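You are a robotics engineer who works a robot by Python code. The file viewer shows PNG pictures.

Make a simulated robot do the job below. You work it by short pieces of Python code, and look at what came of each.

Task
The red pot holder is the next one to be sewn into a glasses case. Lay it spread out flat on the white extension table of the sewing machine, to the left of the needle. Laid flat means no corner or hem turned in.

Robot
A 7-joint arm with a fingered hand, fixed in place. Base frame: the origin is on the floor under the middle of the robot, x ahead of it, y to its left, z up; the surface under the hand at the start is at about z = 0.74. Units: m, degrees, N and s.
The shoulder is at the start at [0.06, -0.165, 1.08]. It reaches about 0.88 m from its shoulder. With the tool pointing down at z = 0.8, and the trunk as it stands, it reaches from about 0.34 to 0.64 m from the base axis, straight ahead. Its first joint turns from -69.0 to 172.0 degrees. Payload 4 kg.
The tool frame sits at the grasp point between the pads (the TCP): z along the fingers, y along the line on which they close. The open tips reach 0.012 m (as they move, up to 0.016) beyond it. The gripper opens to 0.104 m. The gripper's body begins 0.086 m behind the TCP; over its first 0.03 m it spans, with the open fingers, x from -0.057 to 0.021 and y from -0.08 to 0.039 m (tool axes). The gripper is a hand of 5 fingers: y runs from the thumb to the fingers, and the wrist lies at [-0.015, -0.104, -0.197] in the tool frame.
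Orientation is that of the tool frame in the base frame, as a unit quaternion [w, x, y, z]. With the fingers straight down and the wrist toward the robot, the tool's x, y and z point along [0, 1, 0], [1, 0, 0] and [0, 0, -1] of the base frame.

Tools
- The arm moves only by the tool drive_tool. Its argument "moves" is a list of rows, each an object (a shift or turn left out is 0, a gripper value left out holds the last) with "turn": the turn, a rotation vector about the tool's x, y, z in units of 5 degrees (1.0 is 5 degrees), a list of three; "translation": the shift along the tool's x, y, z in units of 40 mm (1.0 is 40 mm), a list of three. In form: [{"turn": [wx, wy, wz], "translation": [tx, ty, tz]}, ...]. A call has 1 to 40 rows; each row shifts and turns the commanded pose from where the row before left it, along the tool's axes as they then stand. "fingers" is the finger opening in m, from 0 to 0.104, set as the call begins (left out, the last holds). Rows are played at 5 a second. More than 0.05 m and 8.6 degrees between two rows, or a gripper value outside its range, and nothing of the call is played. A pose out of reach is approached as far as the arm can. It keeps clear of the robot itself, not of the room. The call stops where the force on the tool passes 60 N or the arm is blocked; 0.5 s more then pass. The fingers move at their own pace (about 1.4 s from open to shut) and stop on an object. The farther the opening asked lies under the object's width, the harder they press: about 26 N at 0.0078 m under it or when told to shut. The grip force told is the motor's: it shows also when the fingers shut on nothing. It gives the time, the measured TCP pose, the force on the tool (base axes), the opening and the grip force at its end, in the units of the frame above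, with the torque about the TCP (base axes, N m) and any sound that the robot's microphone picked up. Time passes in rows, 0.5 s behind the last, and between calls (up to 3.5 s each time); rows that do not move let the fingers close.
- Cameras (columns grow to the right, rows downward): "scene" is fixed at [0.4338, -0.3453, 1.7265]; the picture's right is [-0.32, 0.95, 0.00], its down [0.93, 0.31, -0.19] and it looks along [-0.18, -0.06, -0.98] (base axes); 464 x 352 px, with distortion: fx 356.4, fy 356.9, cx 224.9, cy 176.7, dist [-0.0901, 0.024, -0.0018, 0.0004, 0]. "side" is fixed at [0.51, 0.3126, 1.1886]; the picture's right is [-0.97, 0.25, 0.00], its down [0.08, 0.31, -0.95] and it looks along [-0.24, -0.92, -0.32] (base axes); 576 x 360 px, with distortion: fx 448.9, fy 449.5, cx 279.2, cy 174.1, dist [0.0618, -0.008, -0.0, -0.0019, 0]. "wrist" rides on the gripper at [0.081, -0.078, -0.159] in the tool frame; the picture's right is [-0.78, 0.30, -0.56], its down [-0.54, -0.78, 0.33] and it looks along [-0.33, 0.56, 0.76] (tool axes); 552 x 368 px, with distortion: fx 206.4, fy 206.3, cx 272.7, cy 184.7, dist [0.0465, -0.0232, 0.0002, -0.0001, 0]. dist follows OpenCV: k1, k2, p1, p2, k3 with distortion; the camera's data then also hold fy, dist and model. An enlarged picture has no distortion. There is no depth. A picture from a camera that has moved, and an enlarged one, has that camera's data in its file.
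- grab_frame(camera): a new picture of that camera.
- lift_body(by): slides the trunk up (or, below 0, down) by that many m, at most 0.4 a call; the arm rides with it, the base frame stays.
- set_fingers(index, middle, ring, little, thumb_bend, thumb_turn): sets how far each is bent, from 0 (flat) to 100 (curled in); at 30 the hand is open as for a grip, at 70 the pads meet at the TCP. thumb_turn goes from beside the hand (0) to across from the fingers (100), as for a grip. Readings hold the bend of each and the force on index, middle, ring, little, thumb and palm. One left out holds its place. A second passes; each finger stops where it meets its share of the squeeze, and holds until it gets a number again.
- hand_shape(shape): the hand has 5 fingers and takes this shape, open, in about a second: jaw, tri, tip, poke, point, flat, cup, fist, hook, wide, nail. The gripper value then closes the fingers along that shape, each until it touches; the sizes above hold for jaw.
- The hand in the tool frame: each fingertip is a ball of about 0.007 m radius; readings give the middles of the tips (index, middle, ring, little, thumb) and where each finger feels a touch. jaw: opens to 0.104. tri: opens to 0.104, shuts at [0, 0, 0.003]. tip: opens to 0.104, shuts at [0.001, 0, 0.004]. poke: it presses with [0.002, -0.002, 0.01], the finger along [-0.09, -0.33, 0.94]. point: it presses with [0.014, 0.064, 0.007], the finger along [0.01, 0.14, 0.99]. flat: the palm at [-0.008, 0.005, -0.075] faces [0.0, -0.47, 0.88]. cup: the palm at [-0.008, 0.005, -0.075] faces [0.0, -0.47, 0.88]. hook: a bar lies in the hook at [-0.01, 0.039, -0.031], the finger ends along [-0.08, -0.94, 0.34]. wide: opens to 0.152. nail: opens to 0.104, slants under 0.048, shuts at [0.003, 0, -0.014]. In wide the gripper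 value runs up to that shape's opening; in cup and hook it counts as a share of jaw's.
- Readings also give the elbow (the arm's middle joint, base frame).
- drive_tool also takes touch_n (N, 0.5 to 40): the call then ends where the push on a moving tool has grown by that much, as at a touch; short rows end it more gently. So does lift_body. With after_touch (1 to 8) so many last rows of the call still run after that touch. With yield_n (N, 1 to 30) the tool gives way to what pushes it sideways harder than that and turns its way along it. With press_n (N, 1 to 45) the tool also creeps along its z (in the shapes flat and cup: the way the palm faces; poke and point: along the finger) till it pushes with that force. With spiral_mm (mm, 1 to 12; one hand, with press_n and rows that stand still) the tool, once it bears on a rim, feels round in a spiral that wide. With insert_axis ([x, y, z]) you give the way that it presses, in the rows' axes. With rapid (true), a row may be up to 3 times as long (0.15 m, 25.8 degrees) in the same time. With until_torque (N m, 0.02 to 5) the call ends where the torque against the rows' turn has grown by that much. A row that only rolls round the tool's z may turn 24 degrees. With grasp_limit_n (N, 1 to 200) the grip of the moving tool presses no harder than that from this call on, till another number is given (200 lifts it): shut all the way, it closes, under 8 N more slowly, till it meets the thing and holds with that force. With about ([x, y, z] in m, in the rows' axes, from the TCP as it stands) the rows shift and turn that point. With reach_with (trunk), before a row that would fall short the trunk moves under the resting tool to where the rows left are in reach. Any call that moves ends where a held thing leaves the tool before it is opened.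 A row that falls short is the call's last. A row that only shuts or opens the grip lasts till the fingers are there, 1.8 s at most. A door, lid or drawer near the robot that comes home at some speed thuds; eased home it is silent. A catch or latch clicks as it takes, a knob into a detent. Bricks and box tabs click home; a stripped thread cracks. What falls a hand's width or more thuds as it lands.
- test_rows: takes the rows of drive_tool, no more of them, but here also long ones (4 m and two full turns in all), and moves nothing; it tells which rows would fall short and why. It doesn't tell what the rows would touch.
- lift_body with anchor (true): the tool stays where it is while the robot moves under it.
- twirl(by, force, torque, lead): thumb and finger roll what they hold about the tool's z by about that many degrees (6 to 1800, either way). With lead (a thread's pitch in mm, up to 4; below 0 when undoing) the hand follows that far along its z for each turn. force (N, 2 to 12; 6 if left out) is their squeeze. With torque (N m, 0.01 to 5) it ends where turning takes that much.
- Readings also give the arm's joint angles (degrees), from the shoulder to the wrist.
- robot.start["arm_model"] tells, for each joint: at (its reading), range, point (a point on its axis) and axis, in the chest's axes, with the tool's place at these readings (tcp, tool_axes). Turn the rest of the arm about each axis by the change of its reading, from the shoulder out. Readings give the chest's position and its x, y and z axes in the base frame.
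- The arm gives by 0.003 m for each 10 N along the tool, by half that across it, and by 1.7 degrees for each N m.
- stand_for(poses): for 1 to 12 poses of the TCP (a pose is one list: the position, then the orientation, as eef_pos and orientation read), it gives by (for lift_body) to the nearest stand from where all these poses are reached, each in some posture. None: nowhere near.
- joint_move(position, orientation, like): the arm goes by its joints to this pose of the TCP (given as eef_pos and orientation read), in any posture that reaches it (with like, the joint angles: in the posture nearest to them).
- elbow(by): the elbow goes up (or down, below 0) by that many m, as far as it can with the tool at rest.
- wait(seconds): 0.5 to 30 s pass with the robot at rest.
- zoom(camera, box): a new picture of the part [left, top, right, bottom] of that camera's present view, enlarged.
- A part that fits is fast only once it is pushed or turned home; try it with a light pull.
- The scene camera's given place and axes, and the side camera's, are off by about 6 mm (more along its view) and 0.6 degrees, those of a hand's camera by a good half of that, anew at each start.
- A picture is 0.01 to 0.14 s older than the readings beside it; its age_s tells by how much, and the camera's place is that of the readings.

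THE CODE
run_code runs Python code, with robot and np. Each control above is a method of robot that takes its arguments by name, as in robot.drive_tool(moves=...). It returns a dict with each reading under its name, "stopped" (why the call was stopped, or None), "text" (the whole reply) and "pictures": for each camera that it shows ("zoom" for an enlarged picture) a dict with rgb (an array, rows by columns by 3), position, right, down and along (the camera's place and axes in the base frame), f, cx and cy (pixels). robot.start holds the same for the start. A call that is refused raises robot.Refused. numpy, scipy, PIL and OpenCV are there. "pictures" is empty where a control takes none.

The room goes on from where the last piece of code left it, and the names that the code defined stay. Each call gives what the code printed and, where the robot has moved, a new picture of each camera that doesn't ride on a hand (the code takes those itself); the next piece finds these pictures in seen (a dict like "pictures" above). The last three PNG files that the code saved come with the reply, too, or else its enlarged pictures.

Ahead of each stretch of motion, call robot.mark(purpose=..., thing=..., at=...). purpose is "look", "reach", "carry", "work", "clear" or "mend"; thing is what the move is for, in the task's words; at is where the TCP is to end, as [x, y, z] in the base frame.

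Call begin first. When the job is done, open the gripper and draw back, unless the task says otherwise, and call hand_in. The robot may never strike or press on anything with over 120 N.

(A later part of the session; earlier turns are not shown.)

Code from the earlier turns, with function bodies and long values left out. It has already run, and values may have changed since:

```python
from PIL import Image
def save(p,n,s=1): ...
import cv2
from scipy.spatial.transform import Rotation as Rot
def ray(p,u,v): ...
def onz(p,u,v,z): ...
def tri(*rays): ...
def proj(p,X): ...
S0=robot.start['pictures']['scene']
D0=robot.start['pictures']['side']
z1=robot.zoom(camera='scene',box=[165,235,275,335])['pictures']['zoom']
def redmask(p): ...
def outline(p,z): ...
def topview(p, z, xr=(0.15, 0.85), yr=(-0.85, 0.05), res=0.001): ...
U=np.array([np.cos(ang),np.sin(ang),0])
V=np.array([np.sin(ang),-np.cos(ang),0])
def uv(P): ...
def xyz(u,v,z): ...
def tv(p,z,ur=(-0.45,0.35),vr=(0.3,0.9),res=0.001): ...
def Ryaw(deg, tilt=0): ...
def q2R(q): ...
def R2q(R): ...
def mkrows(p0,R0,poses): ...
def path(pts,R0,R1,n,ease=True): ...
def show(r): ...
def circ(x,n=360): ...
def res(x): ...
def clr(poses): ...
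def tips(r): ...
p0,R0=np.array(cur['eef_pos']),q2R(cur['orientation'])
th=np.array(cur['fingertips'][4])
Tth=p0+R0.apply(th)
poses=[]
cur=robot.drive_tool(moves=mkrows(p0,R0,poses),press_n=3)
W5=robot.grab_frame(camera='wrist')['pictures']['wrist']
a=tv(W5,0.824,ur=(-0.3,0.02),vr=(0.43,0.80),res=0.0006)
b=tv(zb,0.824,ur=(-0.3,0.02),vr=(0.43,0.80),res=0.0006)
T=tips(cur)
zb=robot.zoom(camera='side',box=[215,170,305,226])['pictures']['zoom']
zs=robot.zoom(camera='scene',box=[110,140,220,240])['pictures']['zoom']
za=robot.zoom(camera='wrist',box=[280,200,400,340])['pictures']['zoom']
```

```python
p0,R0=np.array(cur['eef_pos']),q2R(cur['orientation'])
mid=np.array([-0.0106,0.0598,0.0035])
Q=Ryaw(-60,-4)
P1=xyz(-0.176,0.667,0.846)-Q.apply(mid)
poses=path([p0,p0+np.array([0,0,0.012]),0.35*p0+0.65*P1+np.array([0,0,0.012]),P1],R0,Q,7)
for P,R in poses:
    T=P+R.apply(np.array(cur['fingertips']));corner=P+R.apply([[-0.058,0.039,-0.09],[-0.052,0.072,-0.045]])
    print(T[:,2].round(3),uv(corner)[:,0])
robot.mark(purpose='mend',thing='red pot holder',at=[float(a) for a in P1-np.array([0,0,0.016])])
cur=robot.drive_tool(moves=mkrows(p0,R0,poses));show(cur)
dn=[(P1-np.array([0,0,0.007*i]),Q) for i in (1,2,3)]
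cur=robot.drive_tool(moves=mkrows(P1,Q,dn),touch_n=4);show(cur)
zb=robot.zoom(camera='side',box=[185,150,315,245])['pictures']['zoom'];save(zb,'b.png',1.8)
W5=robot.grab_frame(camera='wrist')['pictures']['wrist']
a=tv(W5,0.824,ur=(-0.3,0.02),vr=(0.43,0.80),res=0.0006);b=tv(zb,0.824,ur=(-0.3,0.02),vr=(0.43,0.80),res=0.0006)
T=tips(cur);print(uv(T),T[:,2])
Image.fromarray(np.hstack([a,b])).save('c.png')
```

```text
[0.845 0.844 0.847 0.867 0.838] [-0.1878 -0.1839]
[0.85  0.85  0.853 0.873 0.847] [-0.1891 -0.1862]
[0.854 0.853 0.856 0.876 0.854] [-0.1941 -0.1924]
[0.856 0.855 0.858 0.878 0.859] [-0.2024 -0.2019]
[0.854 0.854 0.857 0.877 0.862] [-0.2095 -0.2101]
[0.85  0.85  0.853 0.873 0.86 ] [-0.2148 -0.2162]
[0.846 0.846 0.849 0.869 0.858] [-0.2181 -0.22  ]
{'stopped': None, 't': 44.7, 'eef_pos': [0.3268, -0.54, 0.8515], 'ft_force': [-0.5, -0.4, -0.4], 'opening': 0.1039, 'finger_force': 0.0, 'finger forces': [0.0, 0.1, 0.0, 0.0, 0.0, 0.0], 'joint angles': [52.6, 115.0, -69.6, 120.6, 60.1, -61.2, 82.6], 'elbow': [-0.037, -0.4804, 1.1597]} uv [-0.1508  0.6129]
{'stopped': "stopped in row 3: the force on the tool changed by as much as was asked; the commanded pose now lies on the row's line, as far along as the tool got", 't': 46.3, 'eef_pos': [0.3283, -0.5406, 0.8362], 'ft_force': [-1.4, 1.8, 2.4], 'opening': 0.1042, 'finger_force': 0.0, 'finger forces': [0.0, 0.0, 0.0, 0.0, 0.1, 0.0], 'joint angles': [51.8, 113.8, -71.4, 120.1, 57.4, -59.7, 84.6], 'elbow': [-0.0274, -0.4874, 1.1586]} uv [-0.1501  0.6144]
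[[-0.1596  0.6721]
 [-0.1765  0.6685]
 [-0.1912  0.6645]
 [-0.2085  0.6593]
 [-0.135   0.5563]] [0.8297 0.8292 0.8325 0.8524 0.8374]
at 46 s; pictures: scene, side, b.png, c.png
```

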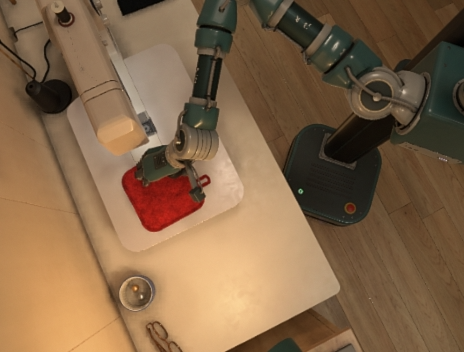

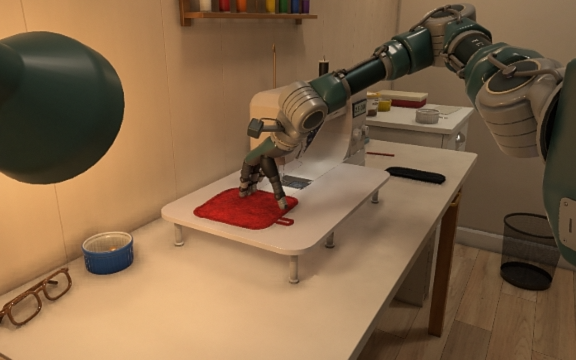

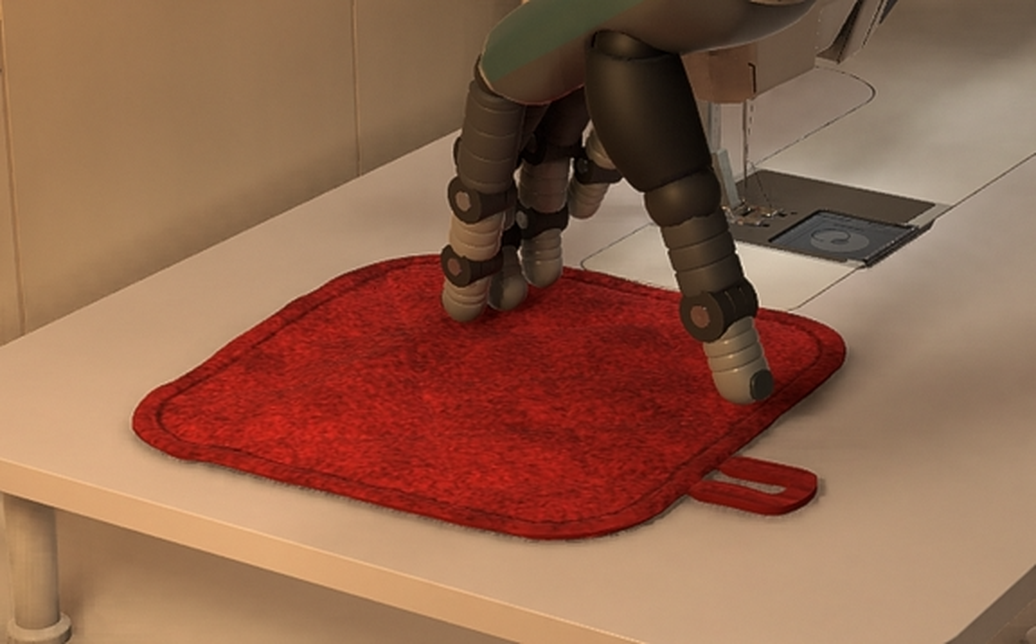

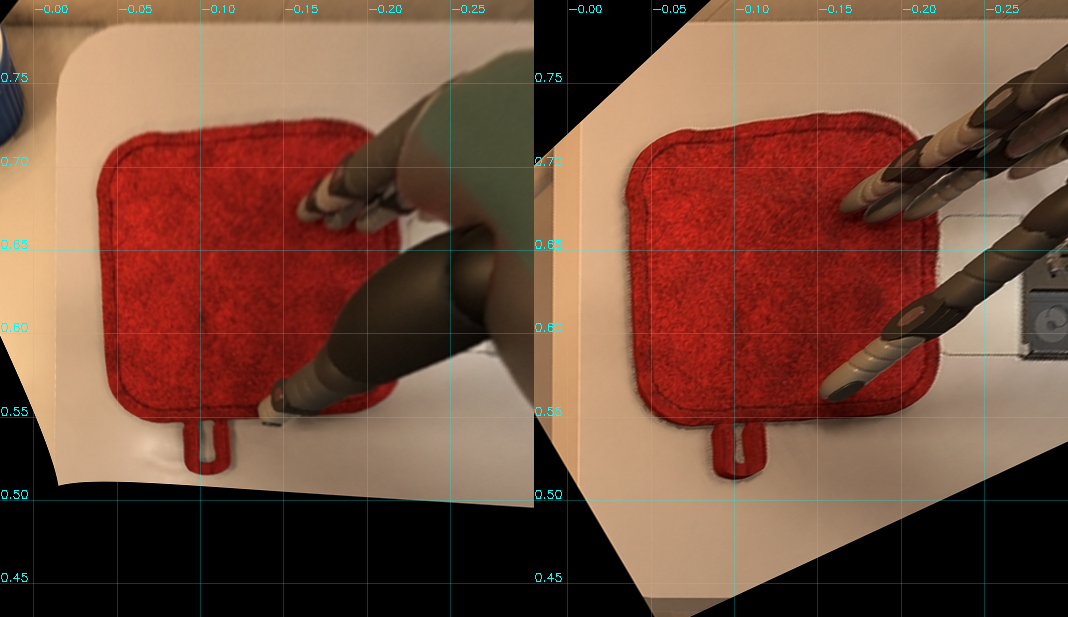

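```python
p0,R0=np.array(cur['eef_pos']),q2R(cur['orientation'])
E=xyz(-0.03,0.50,1.0)
poses=path([p0,p0+np.array([0,0,0.025])+0.002*U,xyz(-0.11,0.57,0.93),E],R0,Ryaw(-40),10)
print(clr(poses))
robot.mark(purpose='clear',thing='red pot holder',at=[float(a) for a in E])
cur=robot.drive_tool(moves=mkrows(p0,R0,poses));show(cur)
zb=robot.zoom(camera='side',box=[170,155,320,250])['pictures']['zoom'];save(zb,'b.png',1.8)
zs=robot.zoom(camera='scene',box=[90,120,250,260])['pictures']['zoom'];save(zs,'a.png',1.8)
W5=robot.grab_frame(camera='wrist')['pictures']['wrist']
a=tv(zs,0.824,ur=(-0.3,0.02),vr=(0.43,0.80),res=0.0006);b=tv(zb,0.824,ur=(-0.3,0.02),vr=(0.43,0.80),res=0.0006)
Image.fromarray(np.hstack([a,b])).save('c.png')
```

```text
(np.float64(0.23590289543345586), np.float64(0.33516736795238994))
{'stopped': None, 't': 48.6, 'eef_pos': [0.3323, -0.3757, 1.001], 'ft_force': [0.4, 0.5, 0.2], 'opening': 0.1035, 'finger_force': 0.1, 'finger forces': [0.0, 0.0, 0.0, 0.0, 0.0, 0.1], 'joint angles': [54.2, 112.6, -32.3, 139.1, 81.5, -85.1, 74.4], 'elbow': [-0.0291, -0.4851, 1.1631]} uv [-0.0307  0.5006]
at 49 s; pictures: scene, side, b.png, a.png, c.png
```

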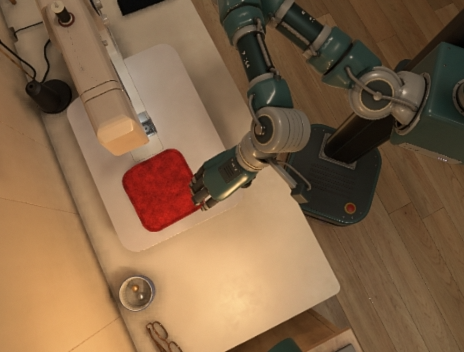

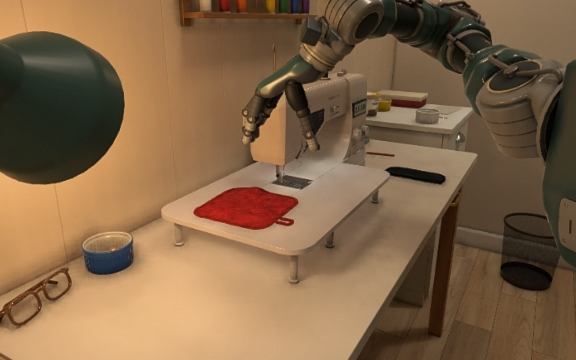

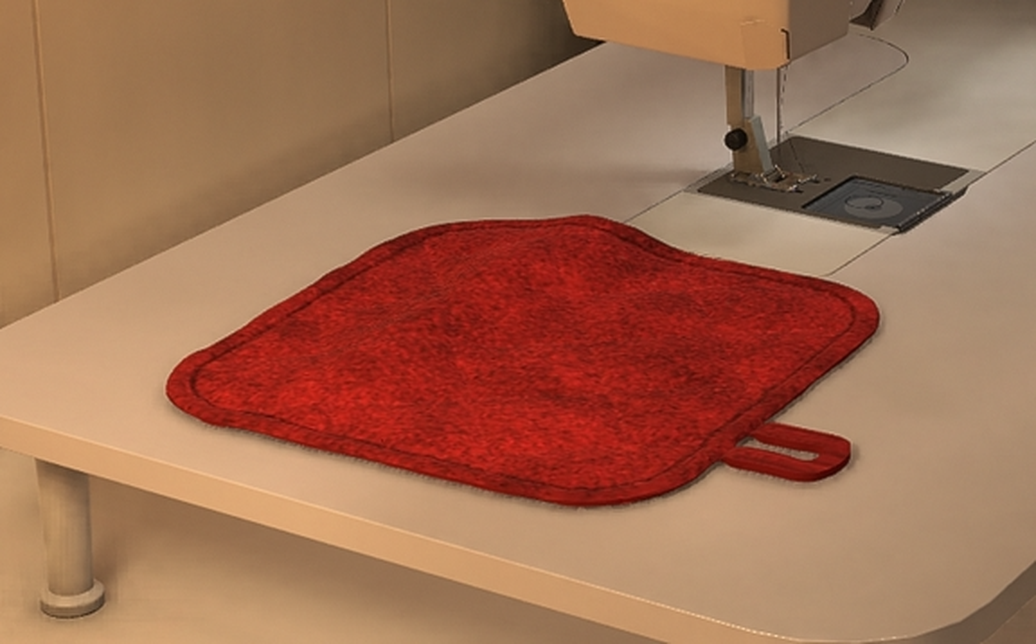

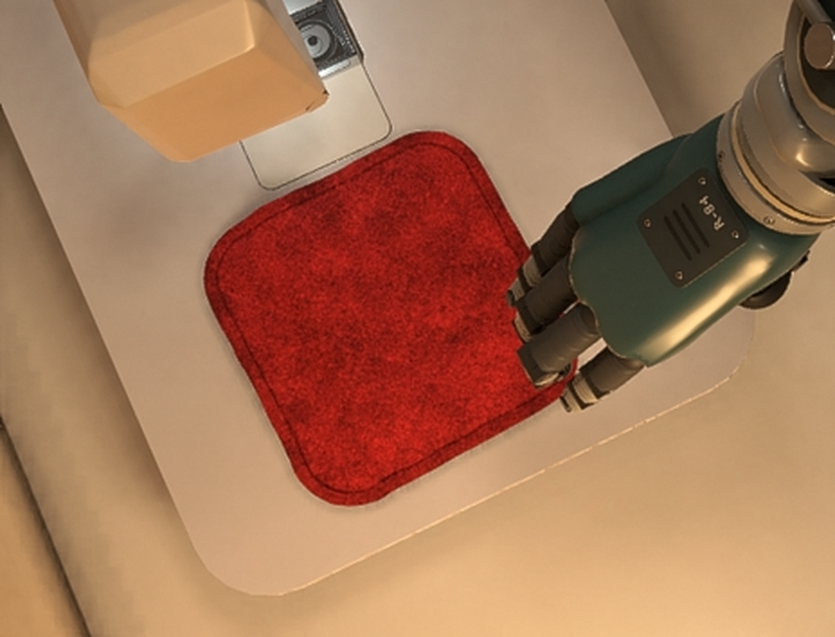

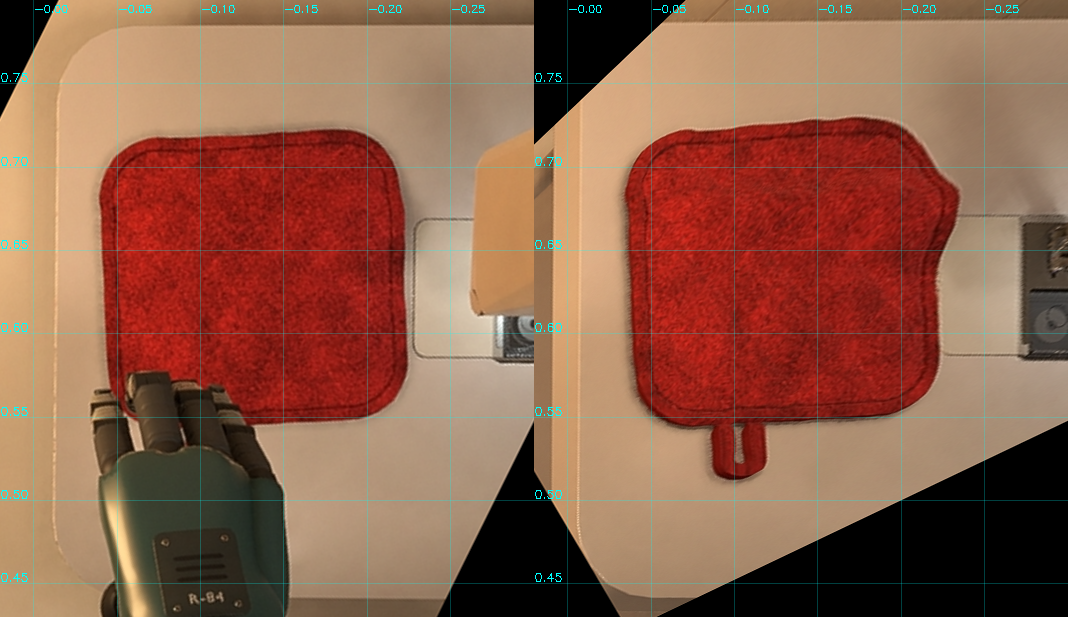

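```python
r=robot.wait(seconds=8)
zb=robot.zoom(camera='side',box=[170,155,320,250])['pictures']['zoom'];save(zb,'b.png',1.8)
zs=robot.zoom(camera='scene',box=[90,120,250,260])['pictures']['zoom']
zw=robot.zoom(camera='wrist',box=[220,130,440,330])['pictures']['zoom'];save(zw,'a.png',1.8)
def area(o): return cv2.contourArea((o*1000).astype(np.float32))/100
o0=uv(outline(z1,0.742));o1=uv(outline(zb,0.823));o2=uv(outline(zs,0.823))
print('area cm2 start',area(o0),'now (side)',area(o1))
for v in (0.60,0.62,0.64,0.66,0.67,0.68,0.69,0.70):
    m=abs(o1[:,1]-v)<0.003;m2=abs(o2[:,1]-v)<0.003
    print(v,o1[m,0].min().round(4),o2[m2,0].min().round(4),o2[m2,0].max().round(4))
for u in (-0.08,-0.14,-0.17,-0.19):
    m=abs(o2[:,0]-u)<0.003;print(u,o2[m,1].min().round(4),o2[m,1].max().round(4),np.ptp(o2[m,1]).round(4))
for u in (0.21,0.15,0.12,0.10):
    m=abs(o0[:,0]-u)<0.003;print(u,np.ptp(o0[m,1]).round(4))
S1=robot.grab_frame(camera='scene')['pictures']['scene'];D1=robot.grab_frame(camera='side')['pictures']['side']
d1=np.abs(S1['rgb'].astype(int)-S0['rgb']).clip(0,85)*3;d2=np.abs(D1['rgb'].astype(int)-D0['rgb']).clip(0,85)*3
Image.fromarray(np.hstack([d1,d2[:352]]).astype(np.uint8)).save('c.png')
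```

```text
area cm2 start 311.0865022190369 now (side) 328.1624507070286
0.6 -0.2241 -0.2236 -0.0434
0.62 -0.2236 -0.2227 -0.0428
0.64 -0.2236 -0.2217 -0.0418
0.66 -0.2315 -0.2226 -0.0412
0.67 -0.235 -0.2225 -0.0407
0.68 -0.2363 -0.2213 -0.0397
0.69 -0.2343 -0.2192 -0.0406
0.7 -0.2245 -0.217 -0.0441
-0.08 0.5723 0.7175 0.1452
-0.14 0.5463 0.72 0.1737
-0.17 0.5475 0.7222 0.1746
-0.19 0.5491 0.7219 0.1728
0.21 0.175
0.15 0.1758
0.12 0.1763
0.1 0.1754
at 57 s; pictures: scene, side, b.png, a.png, c.png
```

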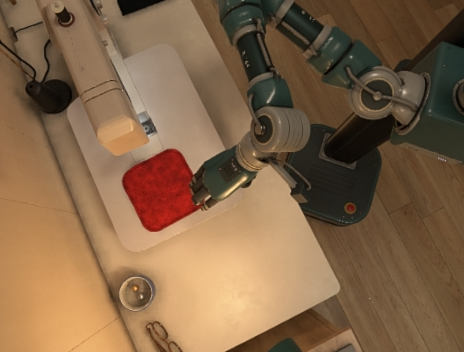

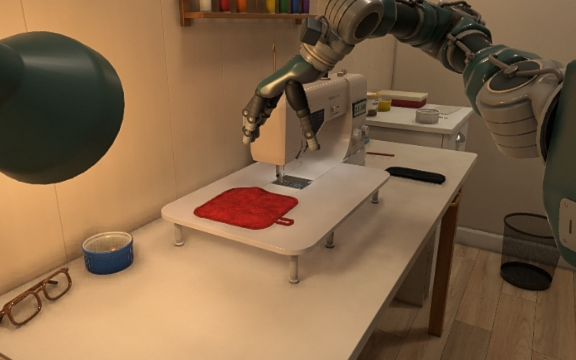

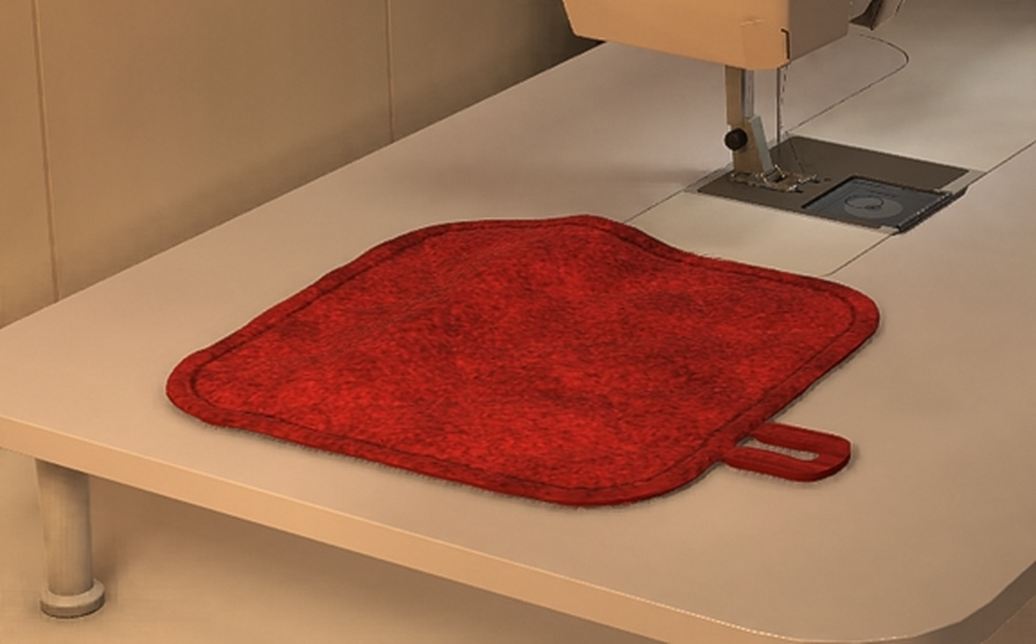

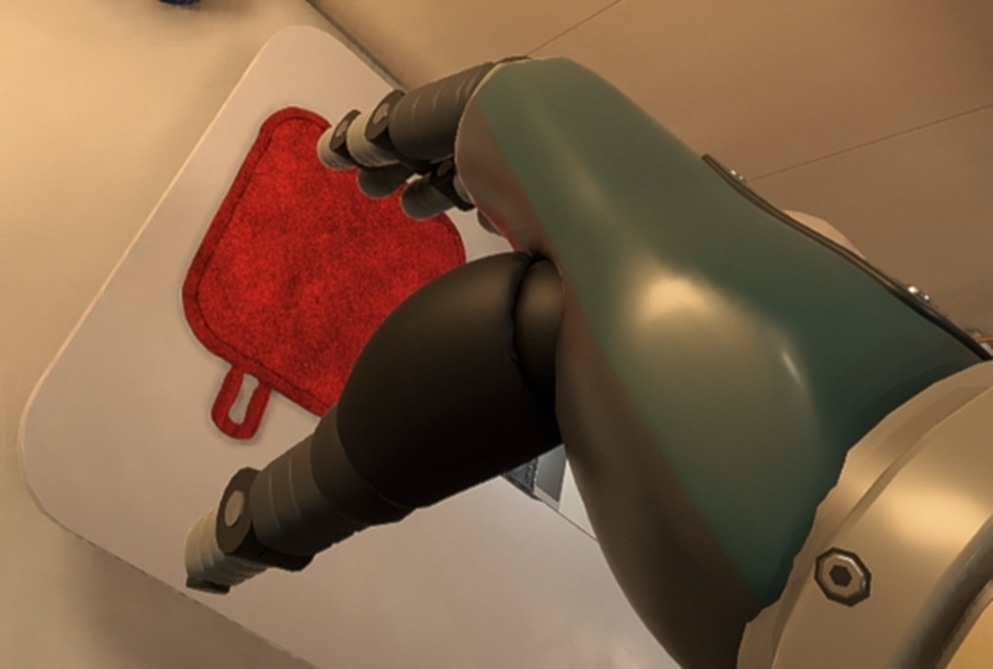

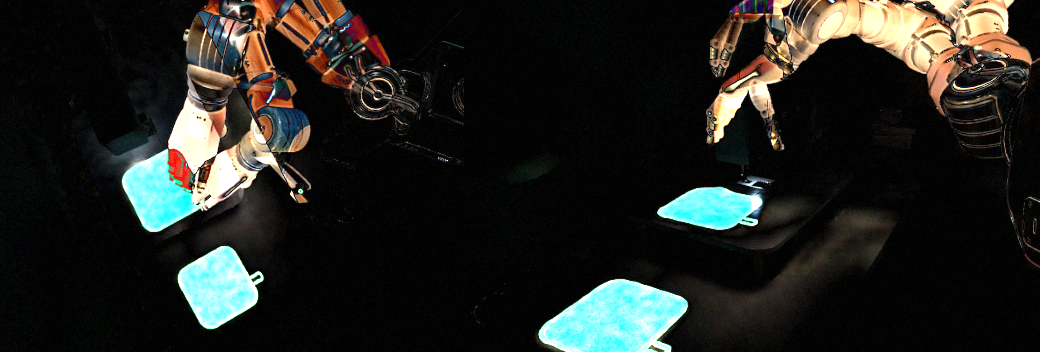

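Request:
hand_in()

```text
Handed in.
```

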